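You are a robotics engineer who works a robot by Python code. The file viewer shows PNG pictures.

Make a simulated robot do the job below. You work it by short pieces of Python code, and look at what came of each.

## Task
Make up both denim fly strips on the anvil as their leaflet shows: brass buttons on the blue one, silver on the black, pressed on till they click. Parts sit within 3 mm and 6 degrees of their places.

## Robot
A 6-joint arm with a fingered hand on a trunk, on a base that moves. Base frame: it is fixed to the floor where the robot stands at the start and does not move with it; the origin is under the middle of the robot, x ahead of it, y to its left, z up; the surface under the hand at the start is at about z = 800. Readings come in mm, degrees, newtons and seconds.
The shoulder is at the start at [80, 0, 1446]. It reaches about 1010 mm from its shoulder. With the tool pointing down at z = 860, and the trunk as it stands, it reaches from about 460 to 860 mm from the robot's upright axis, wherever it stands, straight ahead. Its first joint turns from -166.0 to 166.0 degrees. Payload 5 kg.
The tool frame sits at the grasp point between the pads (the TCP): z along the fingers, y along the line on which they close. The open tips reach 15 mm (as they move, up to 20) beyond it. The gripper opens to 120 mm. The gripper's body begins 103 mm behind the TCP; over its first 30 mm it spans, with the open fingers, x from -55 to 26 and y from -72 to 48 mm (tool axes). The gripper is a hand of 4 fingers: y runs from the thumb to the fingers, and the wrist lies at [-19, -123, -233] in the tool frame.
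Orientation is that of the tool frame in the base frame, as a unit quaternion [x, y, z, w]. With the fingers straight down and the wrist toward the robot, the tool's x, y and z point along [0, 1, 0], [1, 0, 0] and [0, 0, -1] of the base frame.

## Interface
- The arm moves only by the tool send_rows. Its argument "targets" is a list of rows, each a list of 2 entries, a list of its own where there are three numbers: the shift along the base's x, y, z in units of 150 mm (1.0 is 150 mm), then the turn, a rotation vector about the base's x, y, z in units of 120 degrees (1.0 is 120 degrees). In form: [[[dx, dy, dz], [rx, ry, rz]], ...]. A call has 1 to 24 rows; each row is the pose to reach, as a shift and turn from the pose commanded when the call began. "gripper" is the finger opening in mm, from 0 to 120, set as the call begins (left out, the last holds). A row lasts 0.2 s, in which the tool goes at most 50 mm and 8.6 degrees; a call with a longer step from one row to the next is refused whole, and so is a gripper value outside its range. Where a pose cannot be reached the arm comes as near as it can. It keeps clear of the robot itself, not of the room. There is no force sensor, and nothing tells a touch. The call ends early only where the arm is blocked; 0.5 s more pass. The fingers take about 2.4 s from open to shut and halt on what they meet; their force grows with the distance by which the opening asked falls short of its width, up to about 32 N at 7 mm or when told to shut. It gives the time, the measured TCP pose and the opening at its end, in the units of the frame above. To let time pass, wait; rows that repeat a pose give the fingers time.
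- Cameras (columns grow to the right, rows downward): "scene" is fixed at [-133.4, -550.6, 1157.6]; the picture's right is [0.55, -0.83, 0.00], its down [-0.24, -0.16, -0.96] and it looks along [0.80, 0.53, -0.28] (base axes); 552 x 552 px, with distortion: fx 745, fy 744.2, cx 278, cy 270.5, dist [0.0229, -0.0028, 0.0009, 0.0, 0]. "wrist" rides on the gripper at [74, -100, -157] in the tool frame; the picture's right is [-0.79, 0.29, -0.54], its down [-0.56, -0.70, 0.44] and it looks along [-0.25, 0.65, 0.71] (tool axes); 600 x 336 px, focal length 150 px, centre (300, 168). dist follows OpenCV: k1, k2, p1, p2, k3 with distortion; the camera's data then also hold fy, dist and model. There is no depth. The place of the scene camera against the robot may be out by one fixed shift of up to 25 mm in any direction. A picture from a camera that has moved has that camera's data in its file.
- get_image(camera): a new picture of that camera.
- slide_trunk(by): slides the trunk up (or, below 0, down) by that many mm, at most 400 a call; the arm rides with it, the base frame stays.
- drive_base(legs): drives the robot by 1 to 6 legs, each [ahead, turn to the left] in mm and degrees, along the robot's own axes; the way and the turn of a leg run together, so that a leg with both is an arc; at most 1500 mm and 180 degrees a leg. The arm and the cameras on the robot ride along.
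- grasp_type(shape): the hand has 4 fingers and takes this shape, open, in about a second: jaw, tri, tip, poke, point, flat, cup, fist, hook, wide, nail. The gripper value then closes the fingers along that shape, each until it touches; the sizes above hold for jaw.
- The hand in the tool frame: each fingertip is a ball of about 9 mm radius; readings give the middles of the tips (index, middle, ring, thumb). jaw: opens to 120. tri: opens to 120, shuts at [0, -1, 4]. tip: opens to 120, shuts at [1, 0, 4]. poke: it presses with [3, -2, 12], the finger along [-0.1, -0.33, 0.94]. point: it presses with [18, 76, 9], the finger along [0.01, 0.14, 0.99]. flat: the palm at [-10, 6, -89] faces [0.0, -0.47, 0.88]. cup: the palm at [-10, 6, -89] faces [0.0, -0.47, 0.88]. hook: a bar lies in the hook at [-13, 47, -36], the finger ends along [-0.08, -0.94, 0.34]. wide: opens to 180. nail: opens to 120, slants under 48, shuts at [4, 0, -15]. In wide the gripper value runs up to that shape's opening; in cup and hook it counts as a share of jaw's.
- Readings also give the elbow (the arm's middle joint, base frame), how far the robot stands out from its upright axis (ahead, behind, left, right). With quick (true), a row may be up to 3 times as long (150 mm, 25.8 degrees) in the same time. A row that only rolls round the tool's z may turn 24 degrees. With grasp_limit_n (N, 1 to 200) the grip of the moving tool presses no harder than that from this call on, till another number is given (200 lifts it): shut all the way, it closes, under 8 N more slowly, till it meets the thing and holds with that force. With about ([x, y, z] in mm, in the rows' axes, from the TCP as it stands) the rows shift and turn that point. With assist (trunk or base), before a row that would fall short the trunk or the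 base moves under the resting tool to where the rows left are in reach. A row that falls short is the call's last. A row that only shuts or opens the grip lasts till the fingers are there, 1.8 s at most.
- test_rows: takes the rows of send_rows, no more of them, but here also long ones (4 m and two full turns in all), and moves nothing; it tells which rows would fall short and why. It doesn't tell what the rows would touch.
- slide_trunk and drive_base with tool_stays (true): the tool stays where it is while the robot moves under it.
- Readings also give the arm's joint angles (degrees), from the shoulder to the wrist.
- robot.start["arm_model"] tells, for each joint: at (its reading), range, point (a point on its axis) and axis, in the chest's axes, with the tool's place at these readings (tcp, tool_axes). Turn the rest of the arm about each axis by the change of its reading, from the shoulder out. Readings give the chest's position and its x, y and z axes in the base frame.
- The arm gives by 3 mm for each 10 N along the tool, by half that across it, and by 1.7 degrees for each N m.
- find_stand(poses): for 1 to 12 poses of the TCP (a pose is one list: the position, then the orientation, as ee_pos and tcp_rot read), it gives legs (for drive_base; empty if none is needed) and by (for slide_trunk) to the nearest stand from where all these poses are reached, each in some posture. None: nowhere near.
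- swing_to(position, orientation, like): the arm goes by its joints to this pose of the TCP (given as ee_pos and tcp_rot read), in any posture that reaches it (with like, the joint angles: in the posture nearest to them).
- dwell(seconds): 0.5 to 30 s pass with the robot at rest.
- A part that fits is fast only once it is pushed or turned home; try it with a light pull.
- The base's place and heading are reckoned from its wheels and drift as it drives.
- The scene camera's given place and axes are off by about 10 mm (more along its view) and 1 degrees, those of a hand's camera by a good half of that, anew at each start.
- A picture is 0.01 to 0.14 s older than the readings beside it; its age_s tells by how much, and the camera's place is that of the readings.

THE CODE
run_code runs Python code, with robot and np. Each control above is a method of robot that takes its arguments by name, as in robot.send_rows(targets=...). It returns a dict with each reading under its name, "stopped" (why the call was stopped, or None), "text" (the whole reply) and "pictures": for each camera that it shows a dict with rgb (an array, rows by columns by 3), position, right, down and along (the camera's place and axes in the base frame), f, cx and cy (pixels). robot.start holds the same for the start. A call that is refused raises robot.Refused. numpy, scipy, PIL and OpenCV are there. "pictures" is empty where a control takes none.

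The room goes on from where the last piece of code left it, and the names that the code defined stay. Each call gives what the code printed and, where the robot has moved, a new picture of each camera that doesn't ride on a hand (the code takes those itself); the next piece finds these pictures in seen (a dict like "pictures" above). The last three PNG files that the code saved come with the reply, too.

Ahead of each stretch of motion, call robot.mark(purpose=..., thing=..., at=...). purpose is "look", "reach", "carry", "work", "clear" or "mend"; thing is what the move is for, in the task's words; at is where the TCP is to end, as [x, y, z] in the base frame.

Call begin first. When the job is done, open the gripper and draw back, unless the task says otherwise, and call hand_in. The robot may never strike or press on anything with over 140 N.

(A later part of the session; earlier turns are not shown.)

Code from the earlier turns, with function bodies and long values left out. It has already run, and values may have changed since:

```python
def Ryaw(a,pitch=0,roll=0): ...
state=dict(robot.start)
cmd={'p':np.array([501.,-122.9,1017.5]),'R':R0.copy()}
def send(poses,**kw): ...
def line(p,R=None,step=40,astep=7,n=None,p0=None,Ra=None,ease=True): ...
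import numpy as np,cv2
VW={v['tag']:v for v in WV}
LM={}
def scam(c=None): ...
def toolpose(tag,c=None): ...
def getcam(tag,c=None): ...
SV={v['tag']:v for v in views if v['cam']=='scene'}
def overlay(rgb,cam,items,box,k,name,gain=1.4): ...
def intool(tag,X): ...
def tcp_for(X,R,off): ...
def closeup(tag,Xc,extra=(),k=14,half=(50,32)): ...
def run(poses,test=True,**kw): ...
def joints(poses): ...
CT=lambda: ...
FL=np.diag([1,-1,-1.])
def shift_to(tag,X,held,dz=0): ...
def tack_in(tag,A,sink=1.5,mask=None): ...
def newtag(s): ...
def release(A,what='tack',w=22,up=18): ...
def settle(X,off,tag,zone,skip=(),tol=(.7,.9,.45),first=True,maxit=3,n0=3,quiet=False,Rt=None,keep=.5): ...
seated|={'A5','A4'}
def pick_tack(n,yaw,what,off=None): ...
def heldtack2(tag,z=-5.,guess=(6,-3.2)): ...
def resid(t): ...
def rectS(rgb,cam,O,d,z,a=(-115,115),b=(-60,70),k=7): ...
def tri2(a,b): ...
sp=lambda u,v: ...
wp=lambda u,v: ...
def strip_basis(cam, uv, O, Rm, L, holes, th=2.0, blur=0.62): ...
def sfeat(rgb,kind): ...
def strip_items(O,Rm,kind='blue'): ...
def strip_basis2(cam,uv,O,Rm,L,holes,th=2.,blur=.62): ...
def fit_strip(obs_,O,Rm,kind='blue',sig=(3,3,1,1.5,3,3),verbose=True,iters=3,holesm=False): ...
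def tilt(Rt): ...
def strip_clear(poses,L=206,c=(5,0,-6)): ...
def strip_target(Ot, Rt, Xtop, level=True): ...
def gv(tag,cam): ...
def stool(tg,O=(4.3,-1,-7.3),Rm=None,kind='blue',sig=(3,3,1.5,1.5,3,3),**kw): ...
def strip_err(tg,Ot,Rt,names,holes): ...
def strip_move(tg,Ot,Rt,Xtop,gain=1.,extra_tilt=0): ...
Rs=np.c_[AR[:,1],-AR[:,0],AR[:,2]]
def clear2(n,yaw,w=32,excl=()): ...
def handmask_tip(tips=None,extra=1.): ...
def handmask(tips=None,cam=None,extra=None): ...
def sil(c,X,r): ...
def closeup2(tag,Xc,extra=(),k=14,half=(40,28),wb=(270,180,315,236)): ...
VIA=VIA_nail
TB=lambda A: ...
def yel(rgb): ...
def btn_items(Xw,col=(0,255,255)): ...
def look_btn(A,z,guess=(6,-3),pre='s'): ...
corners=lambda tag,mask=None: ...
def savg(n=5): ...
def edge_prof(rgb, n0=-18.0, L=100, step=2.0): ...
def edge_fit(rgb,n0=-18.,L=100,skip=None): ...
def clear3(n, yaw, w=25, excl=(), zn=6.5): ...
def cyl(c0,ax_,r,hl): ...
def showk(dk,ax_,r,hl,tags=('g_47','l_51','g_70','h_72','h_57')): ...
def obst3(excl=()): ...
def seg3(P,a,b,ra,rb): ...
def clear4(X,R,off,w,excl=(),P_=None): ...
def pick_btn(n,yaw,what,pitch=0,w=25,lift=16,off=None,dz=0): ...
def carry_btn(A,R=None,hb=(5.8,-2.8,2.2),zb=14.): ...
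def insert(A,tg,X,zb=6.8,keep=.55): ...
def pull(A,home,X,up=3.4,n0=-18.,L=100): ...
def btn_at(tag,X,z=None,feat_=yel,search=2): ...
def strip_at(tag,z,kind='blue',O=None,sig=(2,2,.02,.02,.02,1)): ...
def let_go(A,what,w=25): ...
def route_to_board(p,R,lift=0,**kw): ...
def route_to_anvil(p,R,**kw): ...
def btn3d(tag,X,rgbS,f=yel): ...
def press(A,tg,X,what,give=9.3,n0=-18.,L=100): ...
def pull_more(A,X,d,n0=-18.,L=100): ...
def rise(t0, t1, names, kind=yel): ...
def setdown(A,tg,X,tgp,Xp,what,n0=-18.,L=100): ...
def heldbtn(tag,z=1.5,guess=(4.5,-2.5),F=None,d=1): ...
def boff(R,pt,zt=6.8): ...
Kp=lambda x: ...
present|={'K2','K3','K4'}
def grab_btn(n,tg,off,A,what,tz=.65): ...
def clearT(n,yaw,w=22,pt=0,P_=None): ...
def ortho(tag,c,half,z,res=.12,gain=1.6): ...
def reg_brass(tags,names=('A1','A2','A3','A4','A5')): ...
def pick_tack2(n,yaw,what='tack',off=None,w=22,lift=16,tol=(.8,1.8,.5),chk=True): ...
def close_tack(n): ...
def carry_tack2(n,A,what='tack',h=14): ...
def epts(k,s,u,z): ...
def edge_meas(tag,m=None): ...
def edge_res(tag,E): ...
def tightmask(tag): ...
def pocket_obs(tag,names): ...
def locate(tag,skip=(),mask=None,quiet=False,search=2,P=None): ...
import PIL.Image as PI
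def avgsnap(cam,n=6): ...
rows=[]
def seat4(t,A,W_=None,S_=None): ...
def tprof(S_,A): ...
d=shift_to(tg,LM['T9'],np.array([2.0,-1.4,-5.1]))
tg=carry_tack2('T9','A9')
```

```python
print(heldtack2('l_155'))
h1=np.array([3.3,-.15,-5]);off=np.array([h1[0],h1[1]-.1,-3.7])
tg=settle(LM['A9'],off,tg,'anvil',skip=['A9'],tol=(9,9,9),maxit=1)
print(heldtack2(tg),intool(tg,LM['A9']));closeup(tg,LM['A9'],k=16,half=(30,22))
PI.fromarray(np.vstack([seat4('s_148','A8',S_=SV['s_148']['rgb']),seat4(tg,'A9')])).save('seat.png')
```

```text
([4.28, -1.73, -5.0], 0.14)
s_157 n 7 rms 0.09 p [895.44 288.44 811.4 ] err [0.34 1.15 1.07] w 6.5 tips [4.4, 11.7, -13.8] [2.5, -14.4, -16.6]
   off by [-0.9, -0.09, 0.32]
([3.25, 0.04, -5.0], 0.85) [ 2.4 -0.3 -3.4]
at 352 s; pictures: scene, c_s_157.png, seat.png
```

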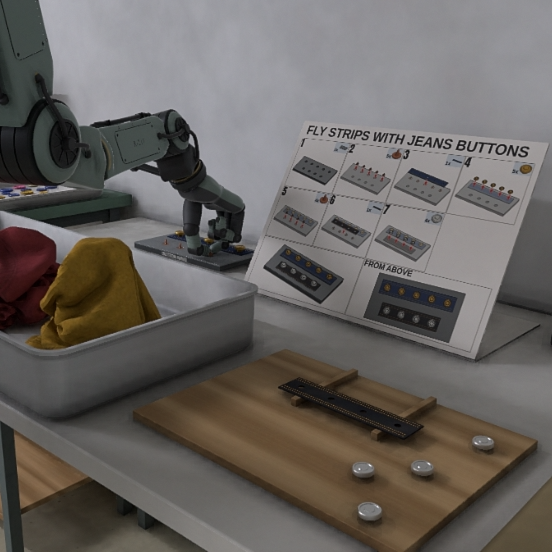

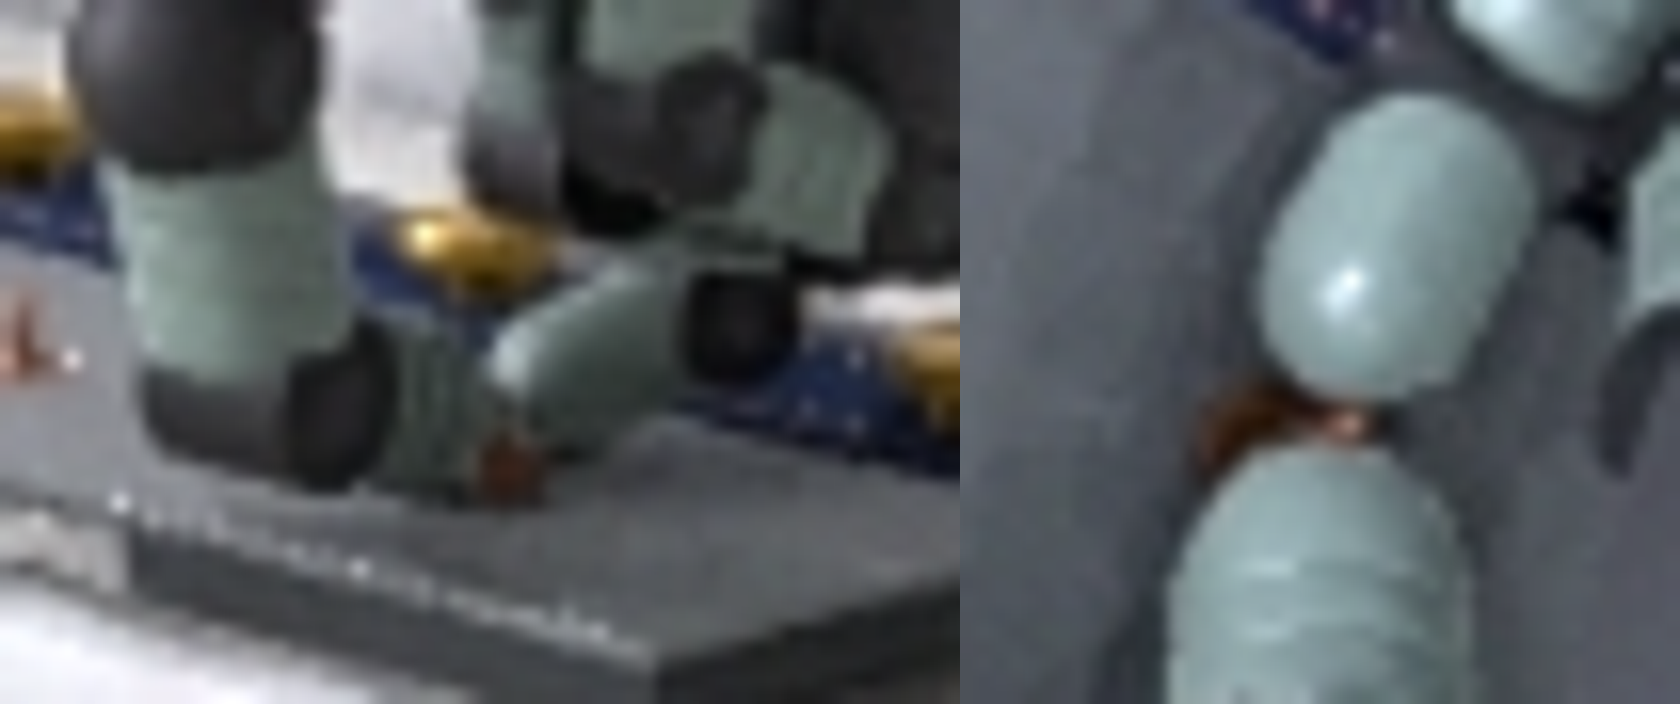

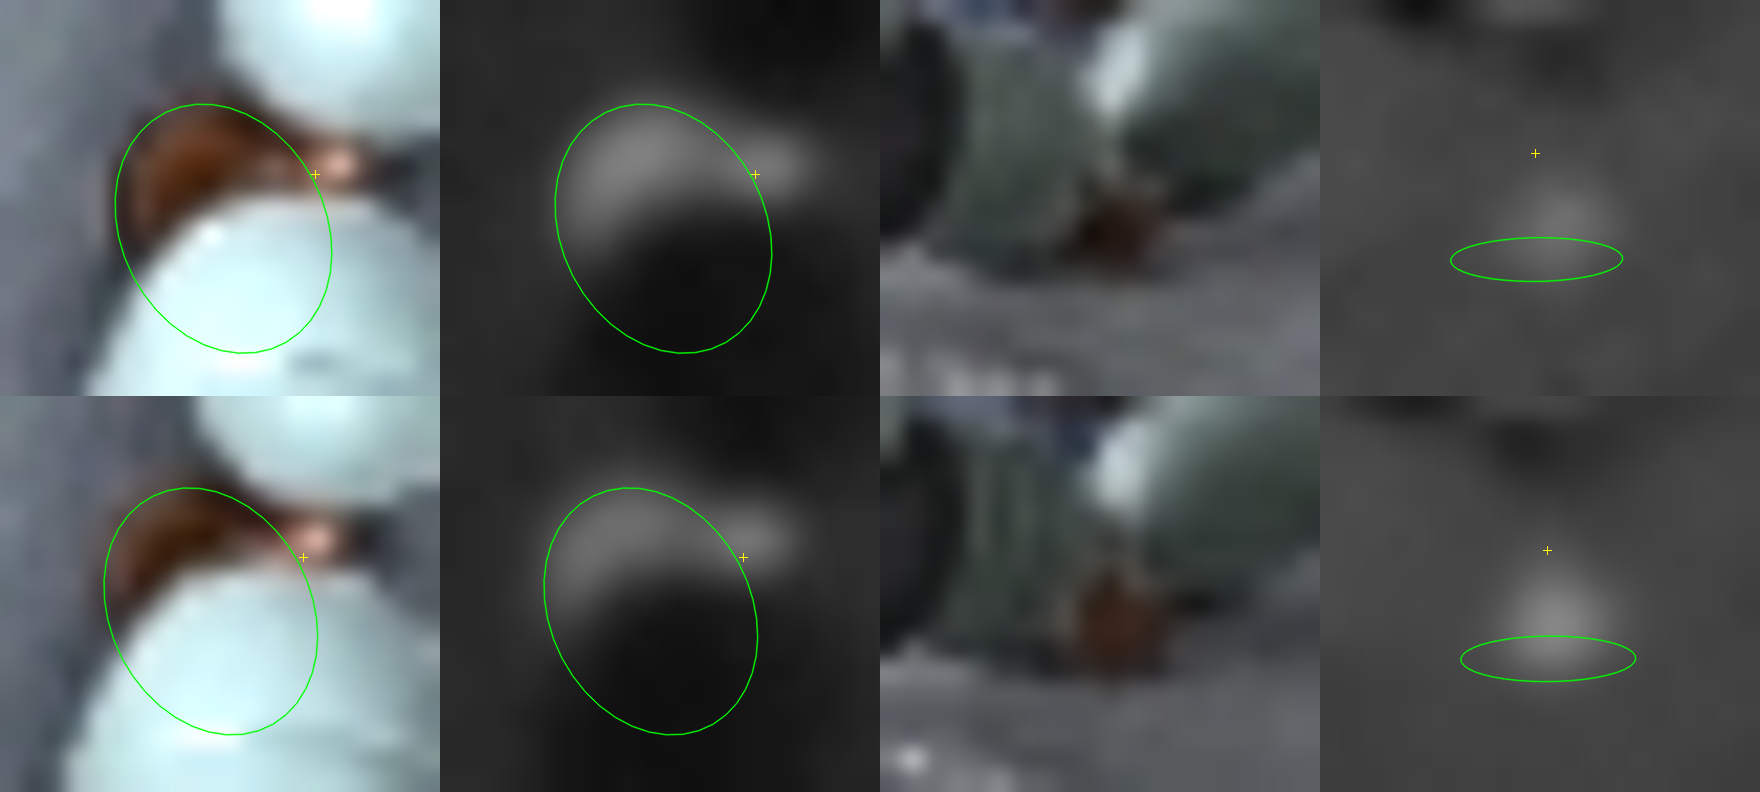

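```python
d=shift_to(tg,LM['A9'],np.array([3.4,-.35,-3.8]));send(line(cmd['p']+d*.85,n=1,ease=False));tg=newtag('s');locate(tg,skip=['A9'])
print(heldtack2(tg),intool(tg,LM['A9']))
PI.fromarray(seat4(tg,'A9')).save('seat.png')
```

```text
s_158 n 7 rms 0.09 p [895.33 286.9  810.97] err [0.34 0.45 1.  ] w 6.5 tips [4.4, 11.7, -13.8] [2.5, -14.4, -16.6]
([3.27, -0.07, -5.0], 0.76) [ 4.  -0.4 -3.8]
at 352 s; pictures: scene, seat.png
```

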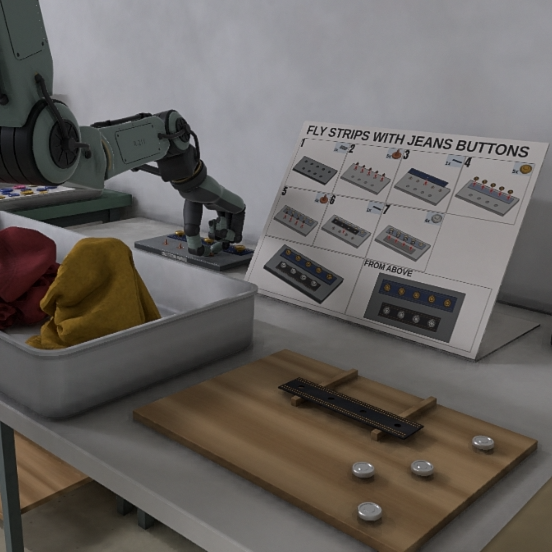

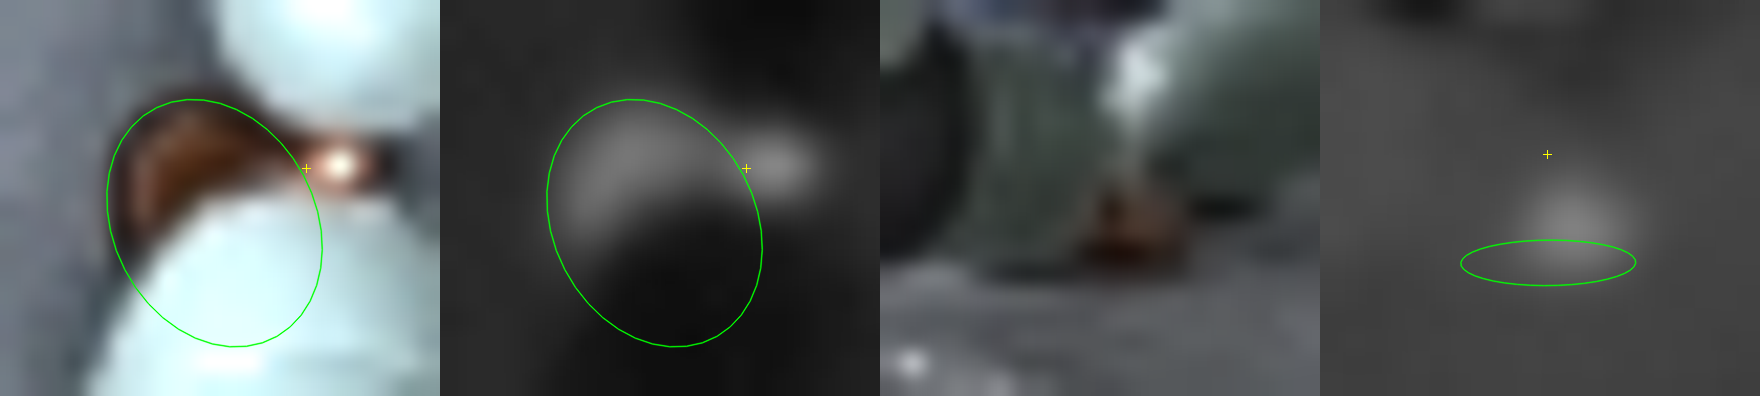

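```python
tg=release('A9',w=20)
S9=savg(8);print(tprof(S9,'A9'))
PI.fromarray(np.vstack([rows[0],rows[2],seat4(tg,'A9',S_=S9)])).save('seat.png')
```

```text
after opening (array([-0.7,  0.6,  0. ]), np.float64(0.91), np.float64(0.84))
{'cv': np.float64(-1.67), 'cu_lo': np.float64(-0.93), 'cu_up': np.float64(-0.27), 'prof': [0, 13, 47, 73, 88, 103, 123, 119, 72, 17, 0, 0]}
at 354 s; pictures: scene, c_o_159.png, seat.png
```

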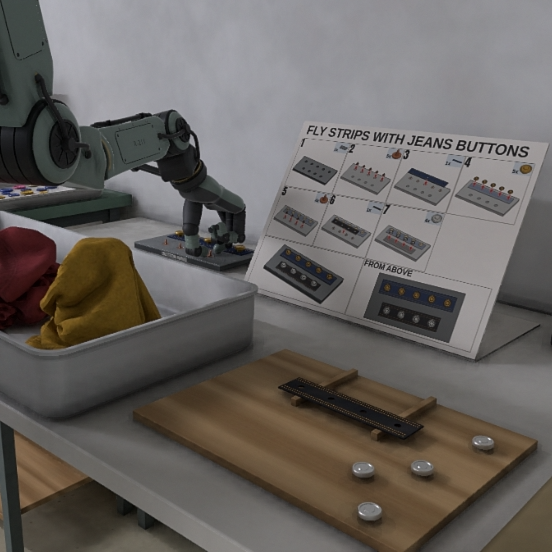

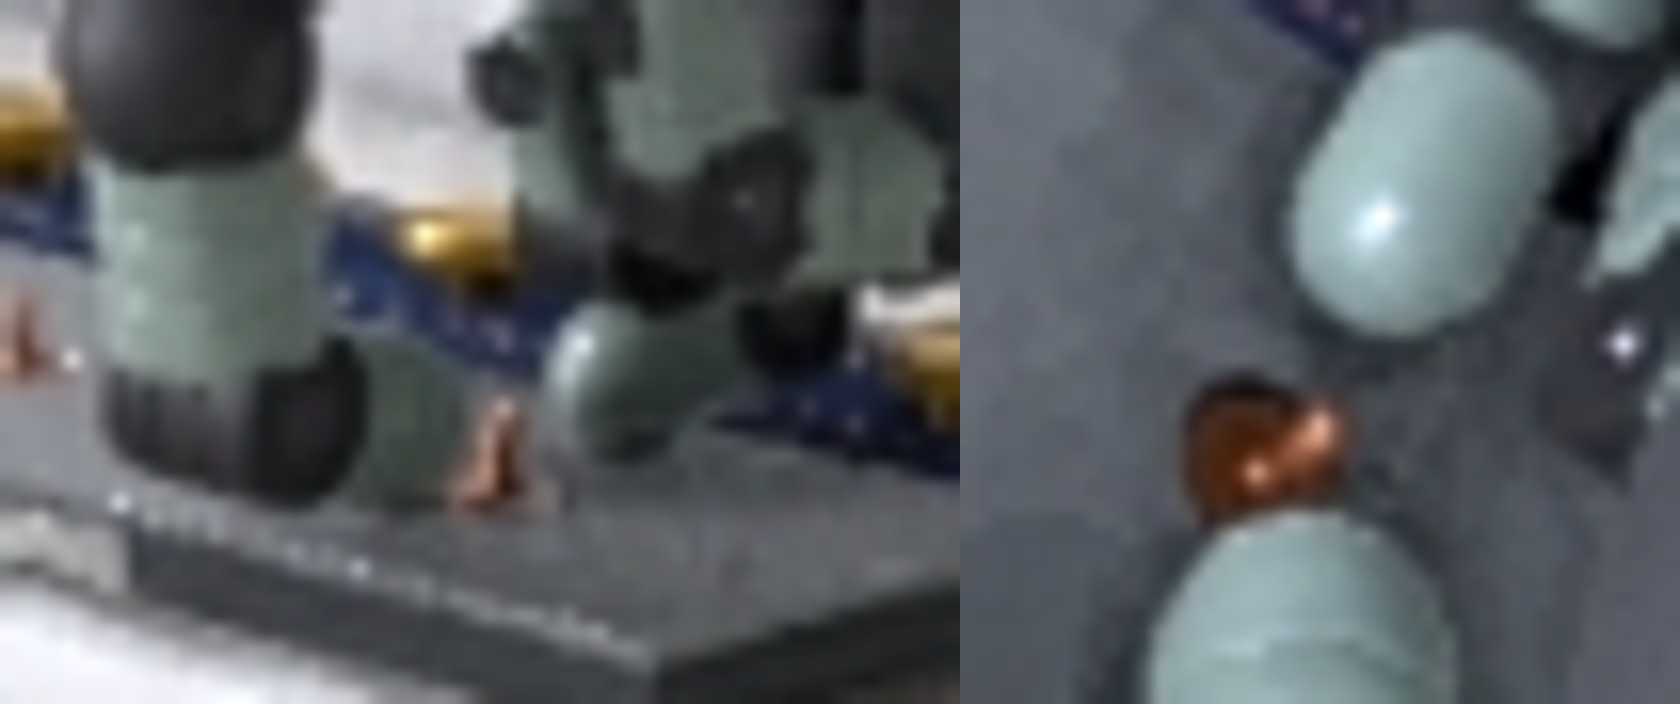

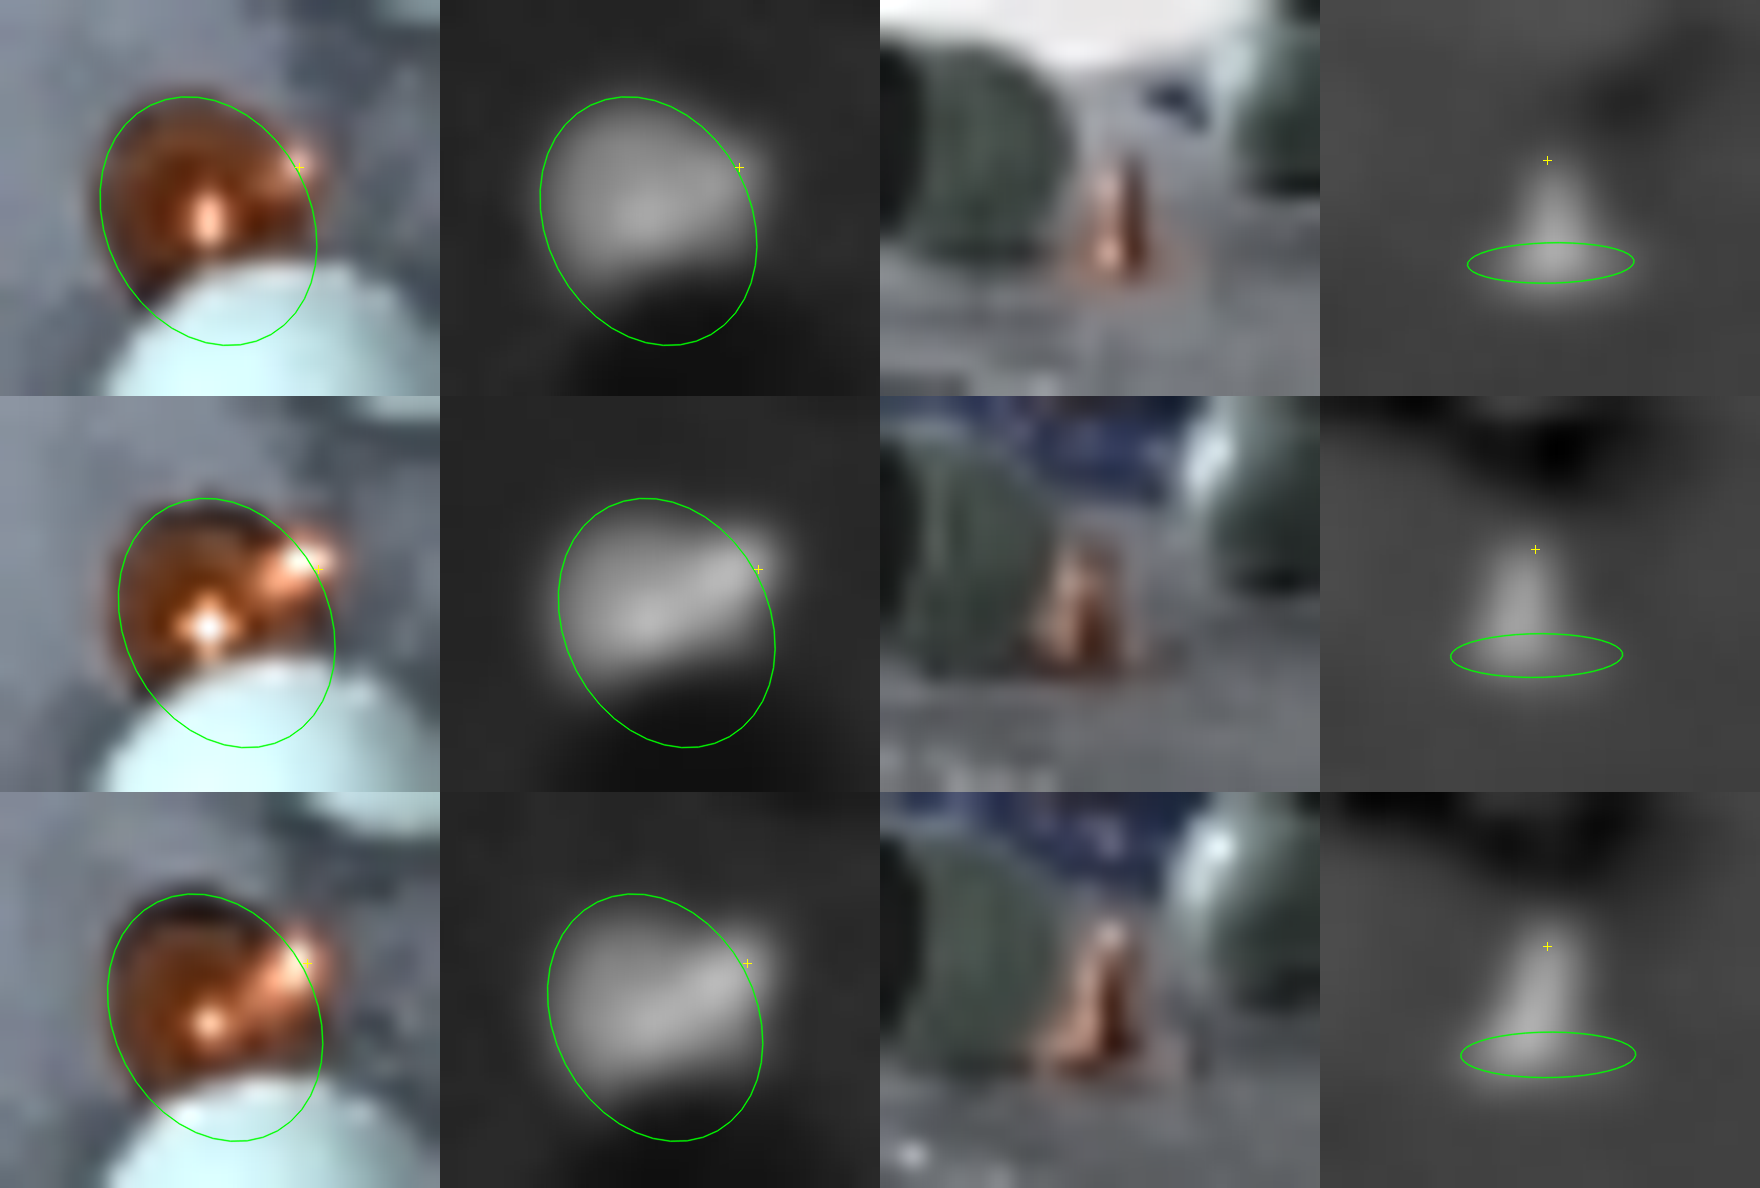

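```python
R_=cmd['R'];p0=cmd['p'].copy();e=intool(tg,LM['A9']);print(e,state['fingertips'])
dy=e[1]+8.4
pa=p0+R_@[.3,dy*.55,.7];pb=p0+R_@[.5,dy,.8]
robot.mark(purpose='mend',thing='tack',at=pb.tolist())
send([(pa,R_),(pb,R_)])
tg=newtag('o');locate(tg);print(intool(tg,LM['A9']))
p0=cmd['p'].copy()
pa=p0+R_@[0,-5,-1.0];pb=p0+R_@[0,-8,-9]
robot.mark(purpose='clear',thing='tack',at=pb.tolist())
send([(pa,R_),(pb,R_)])
tg=newtag('o');locate(tg);print(intool(tg,LM['A9']),tack_in(tg,'A9'))
S9b=savg(8);print(tprof(S9b,'A9'))
PI.fromarray(np.vstack([rows[0],seat4('o_159','A9',S_=S9),seat4(tg,'A9',S_=S9b)])).save('seat.png')
```

```text
[ 3.8 -0.5 -3.7] [[4.0, 20.6, -13.8], [-11.3, -5.0, -56.1], [-33.0, -8.1, -65.8], [2.1, -20.1, -16.8]]
o_160 n 7 rms 0.08 p [902.09 286.82 809.6 ] err [-0.79  0.95  0.43] w 20.3 tips [4.0, 20.6, -13.8] [2.1, -20.1, -16.8]
[ 3.1 -7.2 -5.2]
o_161 n 7 rms 0.10 p [894.9  287.47 819.49] err [-0.06  0.52  1.31] w 20.3 tips [4.0, 20.6, -13.8] [2.1, -20.1, -16.8]
[3.4 0.  4.7] (array([0.6, 0.8, 0. ]), np.float64(0.94), np.float64(0.91))
{'cv': np.float64(-1.04), 'cu_lo': np.float64(-0.07), 'cu_up': np.float64(-0.02), 'prof': [0, 0, 26, 60, 82, 103, 147, 169, 118, 39, 1, 0]}
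at 355 s; pictures: scene, seat.png
```

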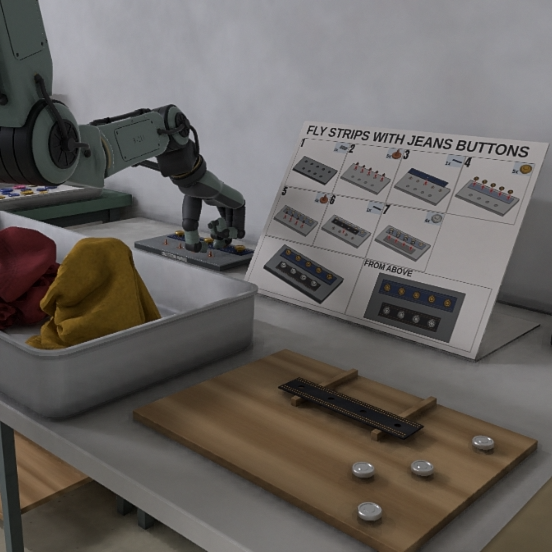

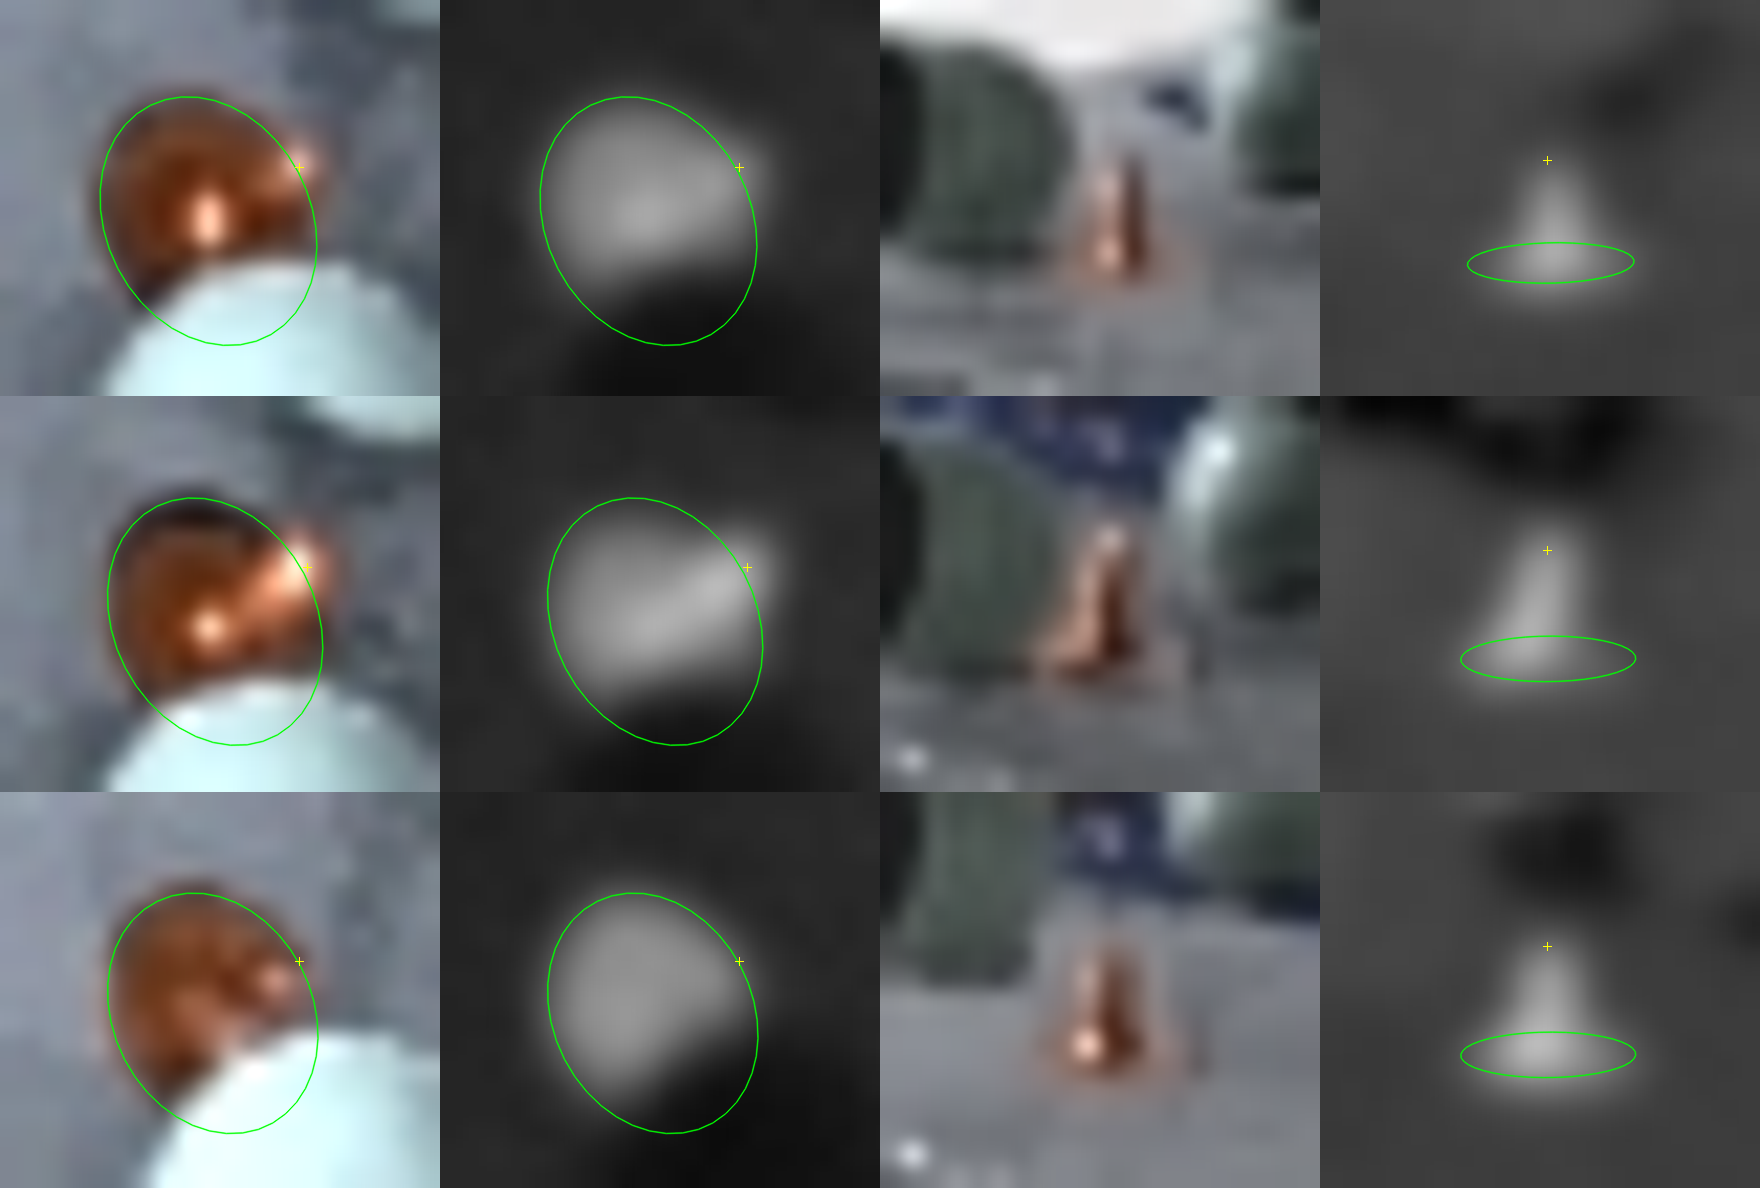

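```python
seated.add('A9')
```

```text
at 355 s; pictures: none, as the robot has not moved
```

```python
print(state.keys())
for t,v in VW.items():
    s=v['st']
    if s['width']>24: print(t,s.get('time',s.get('t')),s['width'],s['fingertips'][0],s['fingertips'][3],s['ee_pos'])
```

```text
dict_keys(['stopped', 'text', 'time', 'ee_pos', 'tcp_rot', 'width', 'shape', 'fingertips', 'joint angles', 'elbow', "joints allow a turn about the tool's z of", 'trunk travel left (down, up)', 'robot x, y, heading', 'stands out', 'chest position', 'chest axes', 'pictures'])
start 0.0 119.5 [7.3, 67.5, 4.1] [0.1, -68.9, 1.9] [501.1, -122.3, 1016.3]
up 1.8 119.6 [7.3, 67.5, 4.1] [0.1, -68.9, 1.9] [500.7, -123.2, 1118.6]
back 4.0 119.6 [7.3, 67.5, 4.1] [0.1, -68.9, 1.9] [505.8, -142.2, 976.0]
Bh 136.8 37.9 [2.5, 27.7, -14.1] [3.5, -29.5, -16.8] [455.5, -79.7, 823.4]
s_45 138.1 37.9 [2.3, 27.6, -15.1] [3.5, -29.5, -16.8] [446.1, -72.9, 805.2]
s_46 138.6 37.9 [2.3, 27.6, -15.1] [3.5, -29.5, -16.8] [446.2, -72.6, 804.8]
g_47 140.3 29.8 [3.6, 24.3, -15.1] [3.0, -26.3, -16.2] [446.3, -72.6, 805.1]
l_48 141.5 28.8 [4.0, 24.2, -13.8] [3.0, -26.3, -16.2] [445.4, -73.8, 823.8]
o_49 144.2 38.4 [3.2, 28.8, -14.6] [3.4, -29.2, -16.8] [399.6, -66.7, 804.7]
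s_50 145.7 39.0 [3.4, 28.9, -14.8] [3.4, -29.2, -16.8] [446.6, -79.1, 804.7]
l_51 148.3 29.5 [3.8, 23.7, -15.0] [3.7, -26.3, -16.3] [444.7, -82.2, 822.2]
B2h 157.3 37.1 [3.1, 28.1, -14.6] [3.1, -29.6, -17.0] [806.1, 262.9, 824.7]
s_53 158.6 36.7 [2.4, 26.3, -14.3] [3.1, -29.6, -17.0] [807.2, 261.9, 797.0]
s_54 159.9 40.0 [3.0, 30.2, -13.5] [3.1, -29.6, -17.0] [799.8, 258.7, 795.3]
g_55 161.7 29.9 [3.8, 24.2, -15.0] [3.2, -26.2, -16.0] [798.3, 259.6, 795.1]
l_56 163.3 29.2 [3.8, 23.4, -14.2] [3.2, -26.2, -16.0] [797.0, 260.5, 831.6]
h_57 165.9 29.2 [3.8, 23.4, -14.2] [3.2, -26.2, -16.0] [958.2, 338.8, 828.7]
s_58 166.5 29.2 [3.8, 23.4, -14.2] [3.2, -26.2, -16.0] [957.8, 342.2, 819.7]
s_59 167.6 29.2 [3.8, 23.4, -14.2] [3.2, -26.2, -16.0] [959.0, 341.9, 811.2]
s_60 168.7 29.2 [3.8, 23.4, -14.2] [3.2, -26.2, -16.0] [957.8, 340.3, 810.0]
o_61 170.3 37.2 [3.1, 28.3, -14.7] [3.3, -28.9, -15.9] [958.7, 341.3, 809.7]
u_62 171.3 37.9 [3.1, 28.3, -14.7] [3.3, -28.9, -15.9] [956.8, 340.4, 832.9]
G6h 183.1 29.9 [0.8, 25.0, 5.1] [0.5, -25.7, 4.6] [465.7, -125.9, 840.1]
s_63 183.8 30.0 [0.8, 23.5, 5.2] [0.5, -25.7, 4.6] [466.5, -125.4, 824.9]
s_64 184.3 31.9 [1.0, 25.2, 4.8] [0.1, -24.7, 3.0] [466.2, -125.9, 825.8]
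s_65 184.8 33.3 [0.8, 26.1, 5.7] [1.0, -26.3, 2.4] [465.8, -126.0, 825.7]
G7h 192.3 25.3 [3.7, 22.4, -14.7] [2.7, -23.1, -15.6] [463.3, -128.3, 827.8]
s_68 193.2 25.3 [3.7, 22.4, -14.7] [2.7, -23.1, -15.6] [463.2, -128.0, 811.2]
s_69 193.7 25.3 [3.7, 22.4, -14.7] [2.7, -23.1, -15.6] [465.2, -129.8, 811.0]
tipw 173.5 110.7 [0.7, 63.2, 5.3] [0.8, -67.8, 3.0] [900.2, 313.2, 884.4]
G2h_80 212.0 24.9 [3.4, 22.3, -14.3] [3.0, -22.7, -16.8] [419.7, -194.1, 824.2]
s_81 212.9 24.9 [3.4, 22.3, -14.3] [3.0, -22.7, -16.8] [420.0, -194.4, 810.3]
s_82 213.3 24.9 [3.4, 22.3, -14.3] [3.0, -22.7, -16.8] [421.9, -194.4, 811.5]
s_83 213.7 24.9 [3.4, 22.3, -14.3] [3.0, -22.7, -16.8] [421.8, -194.2, 809.9]
o_92 227.2 25.3 [3.7, 22.0, -14.2] [3.4, -22.2, -16.4] [967.3, 383.9, 818.1]
o_103 247.0 24.8 [4.4, 21.5, -14.4] [3.0, -23.3, -15.8] [961.0, 341.2, 816.7]
o_117 270.3 25.1 [4.4, 21.3, -14.0] [2.7, -23.8, -16.0] [957.0, 299.4, 818.7]
o_127 288.0 24.9 [3.7, 21.9, -14.6] [2.8, -22.4, -16.1] [951.4, 259.3, 816.7]
at 355 s; pictures: none, as the robot has not moved
```

```python
for t in ['l_51','g_55','l_56','h_57','s_58','s_59']:
    v=VW[t];m=handmask(v['st']['fingertips'])
    Ot,Rt=fit_strip([(CT(),v['rgb'],m)],np.array([4.3,-1,-7.3]),FL,'blue',sig=(3,3,1.5,1.5,3,3),holesm=True);print(t,Ot.round(2),tilt(Rt))
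print([t for t in SV])
ims=[]
for t in ['l_155','T9h']:
    p,R=toolpose(t);u,v=scam().proj(p+R@[4,0,-10]).astype(int)
    it=[(p+R@np.array(VW[t]['st']['fingertips'][i]),(0,255,0)) for i in (0,3)]+[(p+R@[4,y,-5],(255,255,0)) for y in(-15,-10,-5,0,5,10,15)]
    ims.append(overlay(SV[t]['rgb'],scam(),it,(u-22,v-14,u+22,v+14),20,None,2.0))
PI.fromarray(np.hstack(ims)).save('o.png')
```

```text
strip fit d [0.9, 0.18, 0.99, 2.97, -0.36, -0.51] rms 6.8 sd [0.18, 0.22, 0.34, 0.31, 0.28, 0.18]
l_51 [ 5.2 -1.2 -8.3] [2.97, 0.36, 0.51]
strip fit d [0.1, -0.12, 0.88, 3.28, -1.57, -2.58] rms 7.6 sd [0.14, 0.17, 0.24, 0.23, 0.21, 0.14]
g_55 [ 4.4 -0.9 -8.2] [3.28, 1.57, 2.58]
strip fit d [0.5, -0.74, -0.36, 3.1, 0.85, -2.41] rms 8.2 sd [0.15, 0.15, 0.21, 0.23, 0.23, 0.14]
l_56 [ 4.8 -0.3 -6.9] [3.1, -0.85, 2.41]
strip fit d [0.98, -0.89, -0.84, 2.55, 2.76, -2.45] rms 8.7 sd [0.21, 0.15, 0.22, 0.25, 0.27, 0.17]
h_57 [ 5.3 -0.1 -6.5] [2.55, -2.76, 2.45]
strip fit d [1.33, -1.87, -2.31, 1.63, 3.45, -2.64] rms 7.3 sd [0.25, 0.19, 0.28, 0.3, 0.32, 0.19]
s_58 [ 5.6  0.9 -5. ] [1.63, -3.45, 2.64]
strip fit d [0.92, -1.14, -0.82, 2.42, 1.35, -2.47] rms 6.7 sd [0.23, 0.2, 0.29, 0.31, 0.32, 0.2]
s_59 [ 5.2  0.1 -6.5] [2.42, -1.35, 2.47]
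['start', 'up', 'back', 'hover0', 'drv', 'stand', 't1h', 't1d', 't1f', 't1g', 't1g2', 't1h2', 't1l', 'an1', 'a5h', 'a5d', 'a5e', 'a5o', 'a5u', 'T3h', 's_1', 'g_2', 'l_3', 'h_4', 's_7', 's_8', 'o_9', 'n_10', 'u_11', 'g_14', 'l_15', 'h_16', 's_19', 'o_20', 'u_21', 'g_23', 'l_24', 'h_25', 's_28', 'o_29', 'u_30', 'g_32', 'l_33', 'g_35', 'l_36', 'h_37', 's_40', 's_41', 'o_42', 'n_43', 'u_44', 'Bh', 's_45', 'g_47', 'l_48', 'o_49', 's_50', 'l_51', 'h_52', 'h_57', 's_58', 's_59', 's_60', 'o_61', 'u_62', 'G6h', 'g_66', 'l_67', 'G7h', 'g_70', 'l_71', 'h_72', 's_73', 's_74', 's_75', 's_76', 's_77', 's_78', 'o_79', 'g_84', 'l_85', 'h_86', 's_87', 'p_88', 'q_89', 'd_90', 'd_91', 'o_92', 'G3h_93', 'g_95', 'l_96', 'h_97', 's_98', 'p_99', 'q_100', 'q_101', 'd_102', 'o_103', 'G4h_104', 'g_106', 'm_107', 'G8h_108', 'g_110', 'l_111', 'h_112', 's_113', 'p_114', 'q_115', 'd_116', 'o_117', 'g_120', 'l_121', 'h_122', 's_123', 'p_124', 'q_125', 'd_126', 'o_127', 'g_131', 'l_132', 'h_133', 's_134', 'o_135', 'g_137', 'l_138', 'h_139', 's_140', 'o_141', 's_143', 'g_144', 'l_145', 'h_146', 's_148', 'o_149', 'T9h', 's_152', 's_153', 'g_154', 'l_155', 'h_156', 's_157', 'o_159']
at 355 s; pictures: o.png
```

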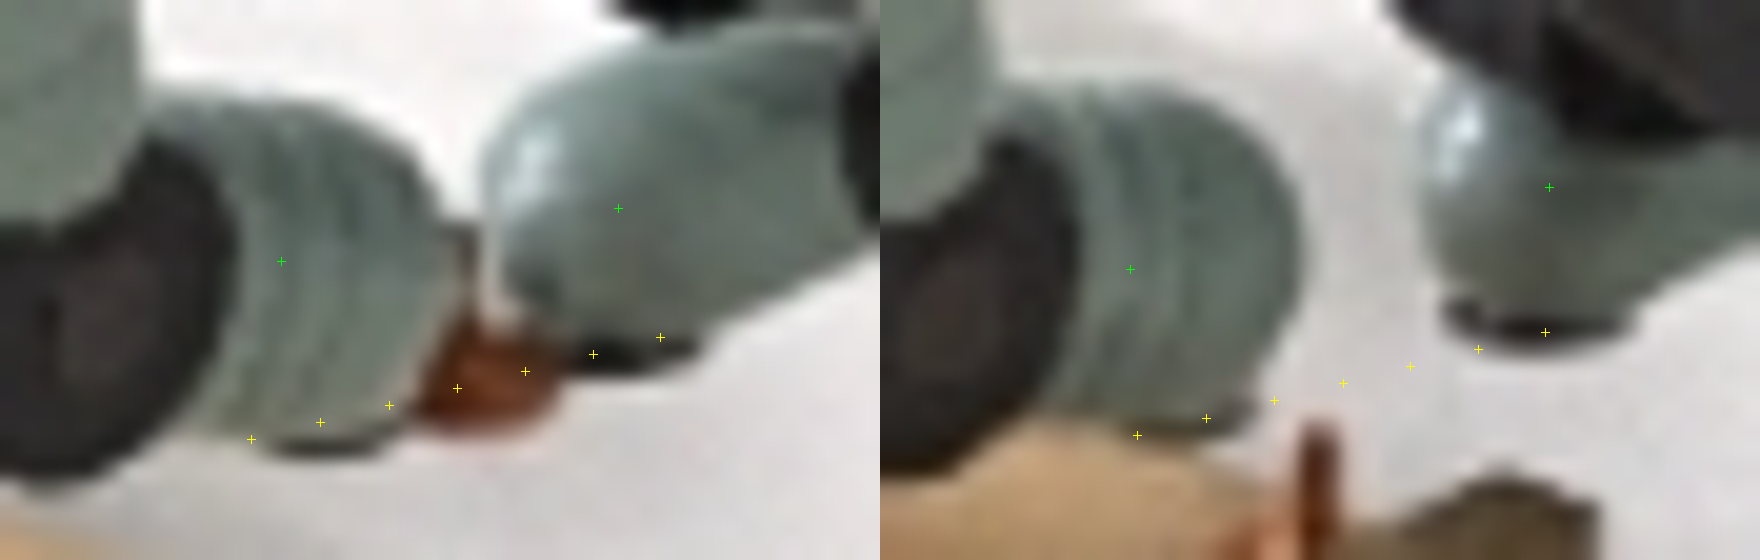

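```python
print(FL,Rs,VIA)
a=(LM['K1']-LM['K4']);a/=np.linalg.norm(a);Rk=np.c_[a,np.cross([0,0,1],a),[0,0,1]];Ok=(LM['K1']+LM['K4'])/2
ob=[(getcam(t),VW[t]['rgb'],handmask(VW[t]['st']['fingertips'])) for t in ('T9h','s_152','T8h','g_144','G5h_118')]
Ok,Rk=fit_strip(ob,Ok,Rk,'black',sig=(2,2,1,.3,.3,2),holesm=True)
print(Ok,np.degrees(np.arctan2(Rk[1,0],Rk[0,0]))-90)
for o_ in ob:
    O2,R2=fit_strip([o_],Ok,Rk,'black',sig=(2,2,.05,.05,.05,2),holesm=True,verbose=False,iters=2);print((O2-Ok).round(2),round(np.degrees(np.arctan2(R2[1,0],R2[0,0]))-90,2))
c=getcam('T9h');overlay(VW['T9h']['rgb'],c,strip_items(Ok,Rk,'black'),(260,240,400,320),10,'w.png',2.)
Sx=savg(5);u,v=scam().proj(Ok).astype(int);overlay(Sx,scam(),strip_items(Ok,Rk,'black'),(u-85,v-45,u+85,v+45),9,'o.png',1.8)
```

```text
[[ 1.  0.  0.]
 [ 0. -1.  0.]
 [ 0.  0. -1.]] [[ 0.1 -1.   0. ]
 [ 1.   0.1 -0. ]
 [ 0.   0.   1. ]] [(600, -112, 893), (714, 20, 900), (786, 220, 895)]
strip fit d [-0.52, -0.29, -0.14, 2.64, -0.41, 0.1] rms 8.7 sd [0.03, 0.01, 0.02, 0.04, 0.02, 0.01]
[ 497.9 -212.5  820.9] -8.767645644524265
[ 0.   0.3 -0.5] -8.7
[-0.1  0.6 -0.5] -8.74
[ 0.  -0.  -0.1] -8.86
[ 0.1 -0.  -0. ] -8.92
[ 0.  -0.3 -0.2] -8.77
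at 355 s; pictures: w.png, o.png
```

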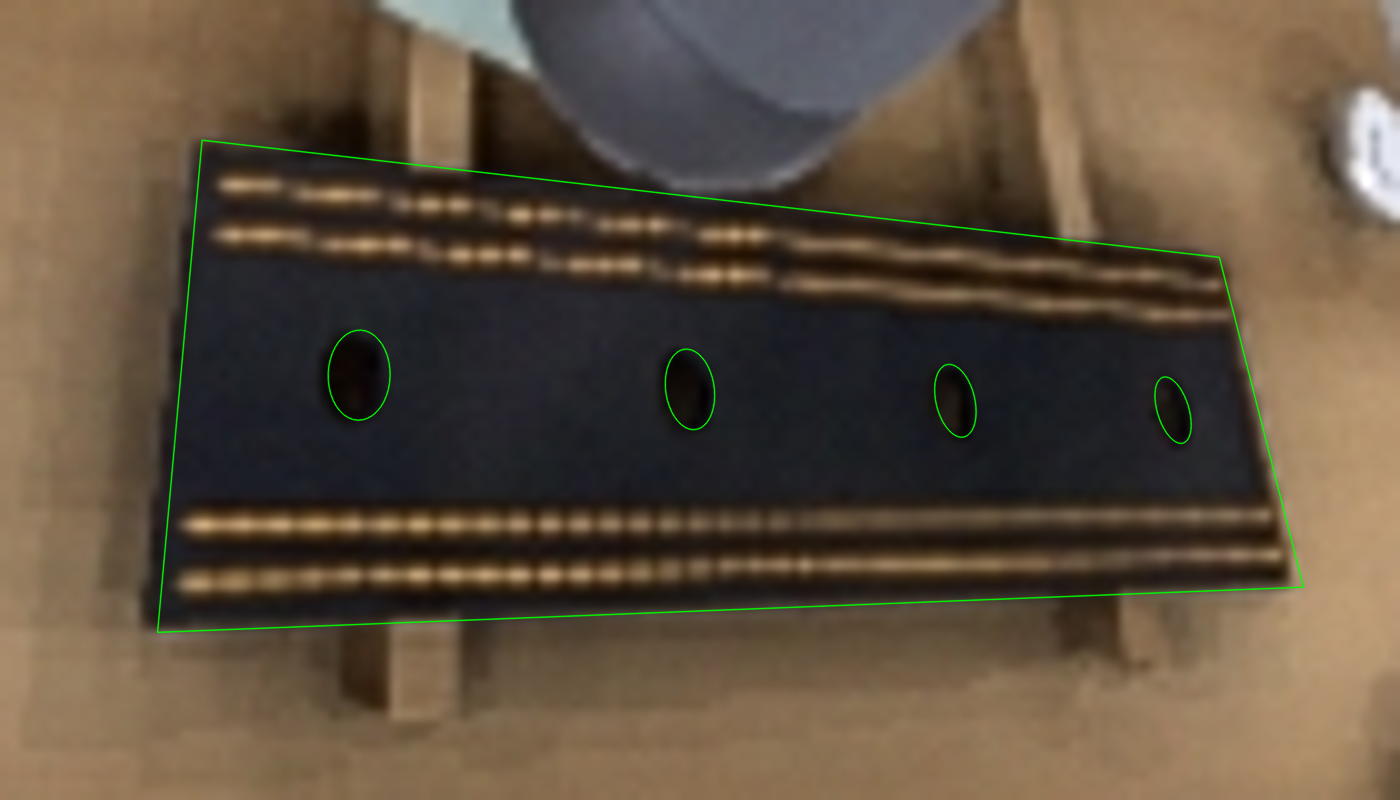

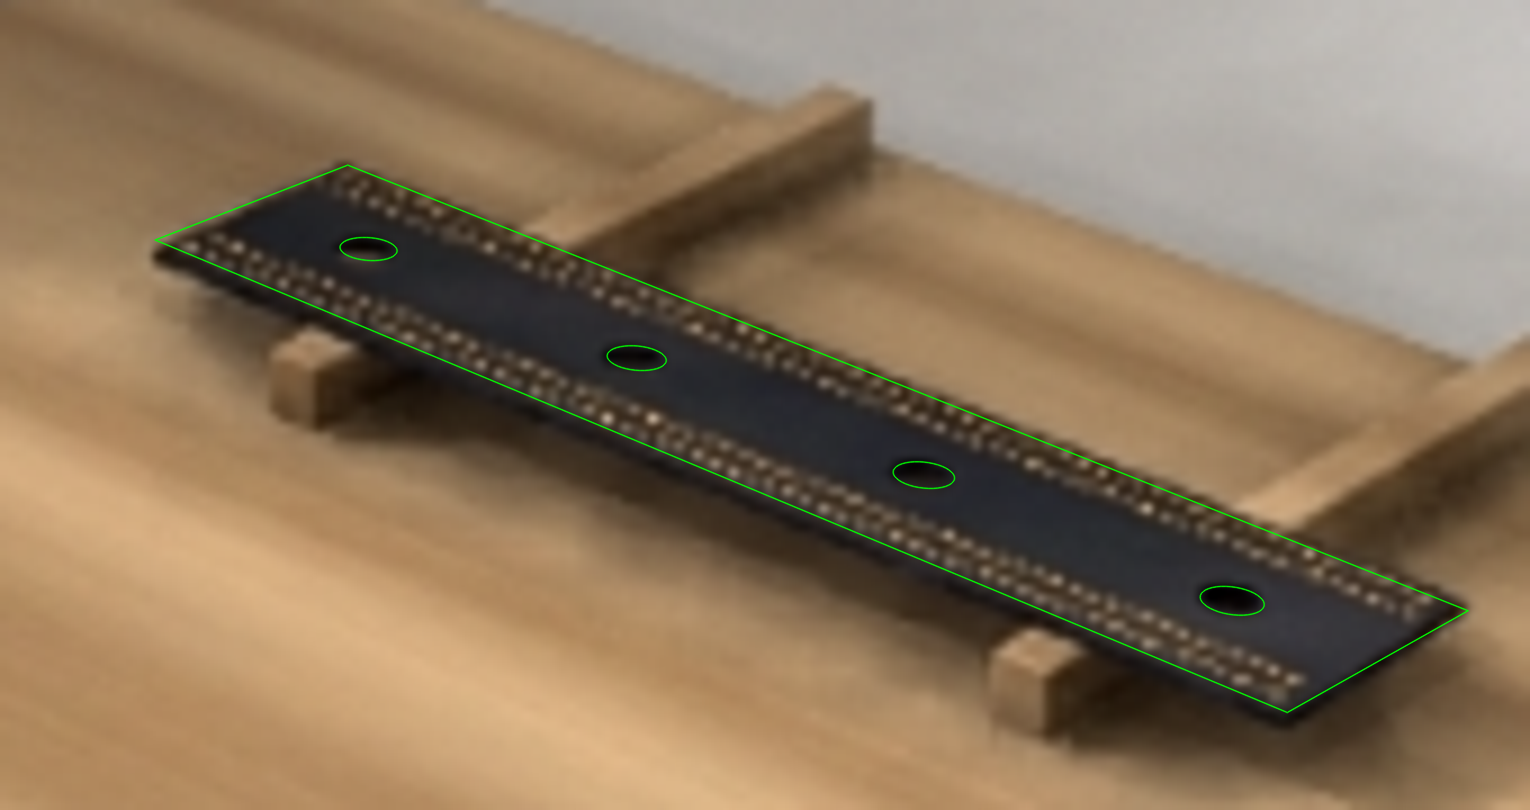

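```python
Ok=np.array([497.9,-212.5,821.0]);Rkk=Ryaw(-8.8);a=Rkk[:,0];Rk=np.c_[a,np.cross([0,0,1],a),[0,0,1]]
offK=np.array([3.6,-.8,-9.5]);tK=tcp_for(Ok,Rkk,offK);print(tK)
ps_=route_to_board(tK+[0,0,13],Rkk,10);J=joints(ps_);print(J[:,4].min(),len(ps_));print(np.round([p for p,_ in ps_[-6:]]))
robot.mark(purpose='reach',thing='black strip',at=tK.tolist())
run(ps_,gripper=40)
tg='Kh';locate(tg);print(intool(tg,Ok),resid(tg))
Ot,Rt=stool(tg,O=intool(tg,Ok),kind='black',holesm=True)
closeup(tg,Ok+[0,0,8],k=8,half=(55,40))
```

```text
[ 498.1 -216.2  811.5]
-13.675713010228527 19
[[ 567. -147.  881.]
 [ 540. -174.  864.]
 [ 520. -194.  848.]
 [ 507. -207.  835.]
 [ 500. -214.  827.]
 [ 498. -216.  825.]]
Kh n 4 rms 0.05 p [ 498.1  -217.69  825.38] err [-0.04 -1.51  0.88] w 39.9 tips [2.9, 28.7, -15.1] [1.8, -29.0, -17.5]
[ 5.1 -1.   4.4] {'K2': [0.04, 0.05], 'V1': [-0.06, -0.02], 'V2': [0.02, -0.01], 'K1': [0.1, 0.01]}
strip fit d [0.56, -1.33, -2.6, 0.56, 0.38, -0.12] rms 8.1 sd [0.11, 0.39, 0.67, 0.42, 0.42, 0.25]
strip in tool [5.65, 0.29, 6.97] [0.56, -0.38, 0.12]
at 359 s; pictures: scene, b.png, c_Kh.png
```

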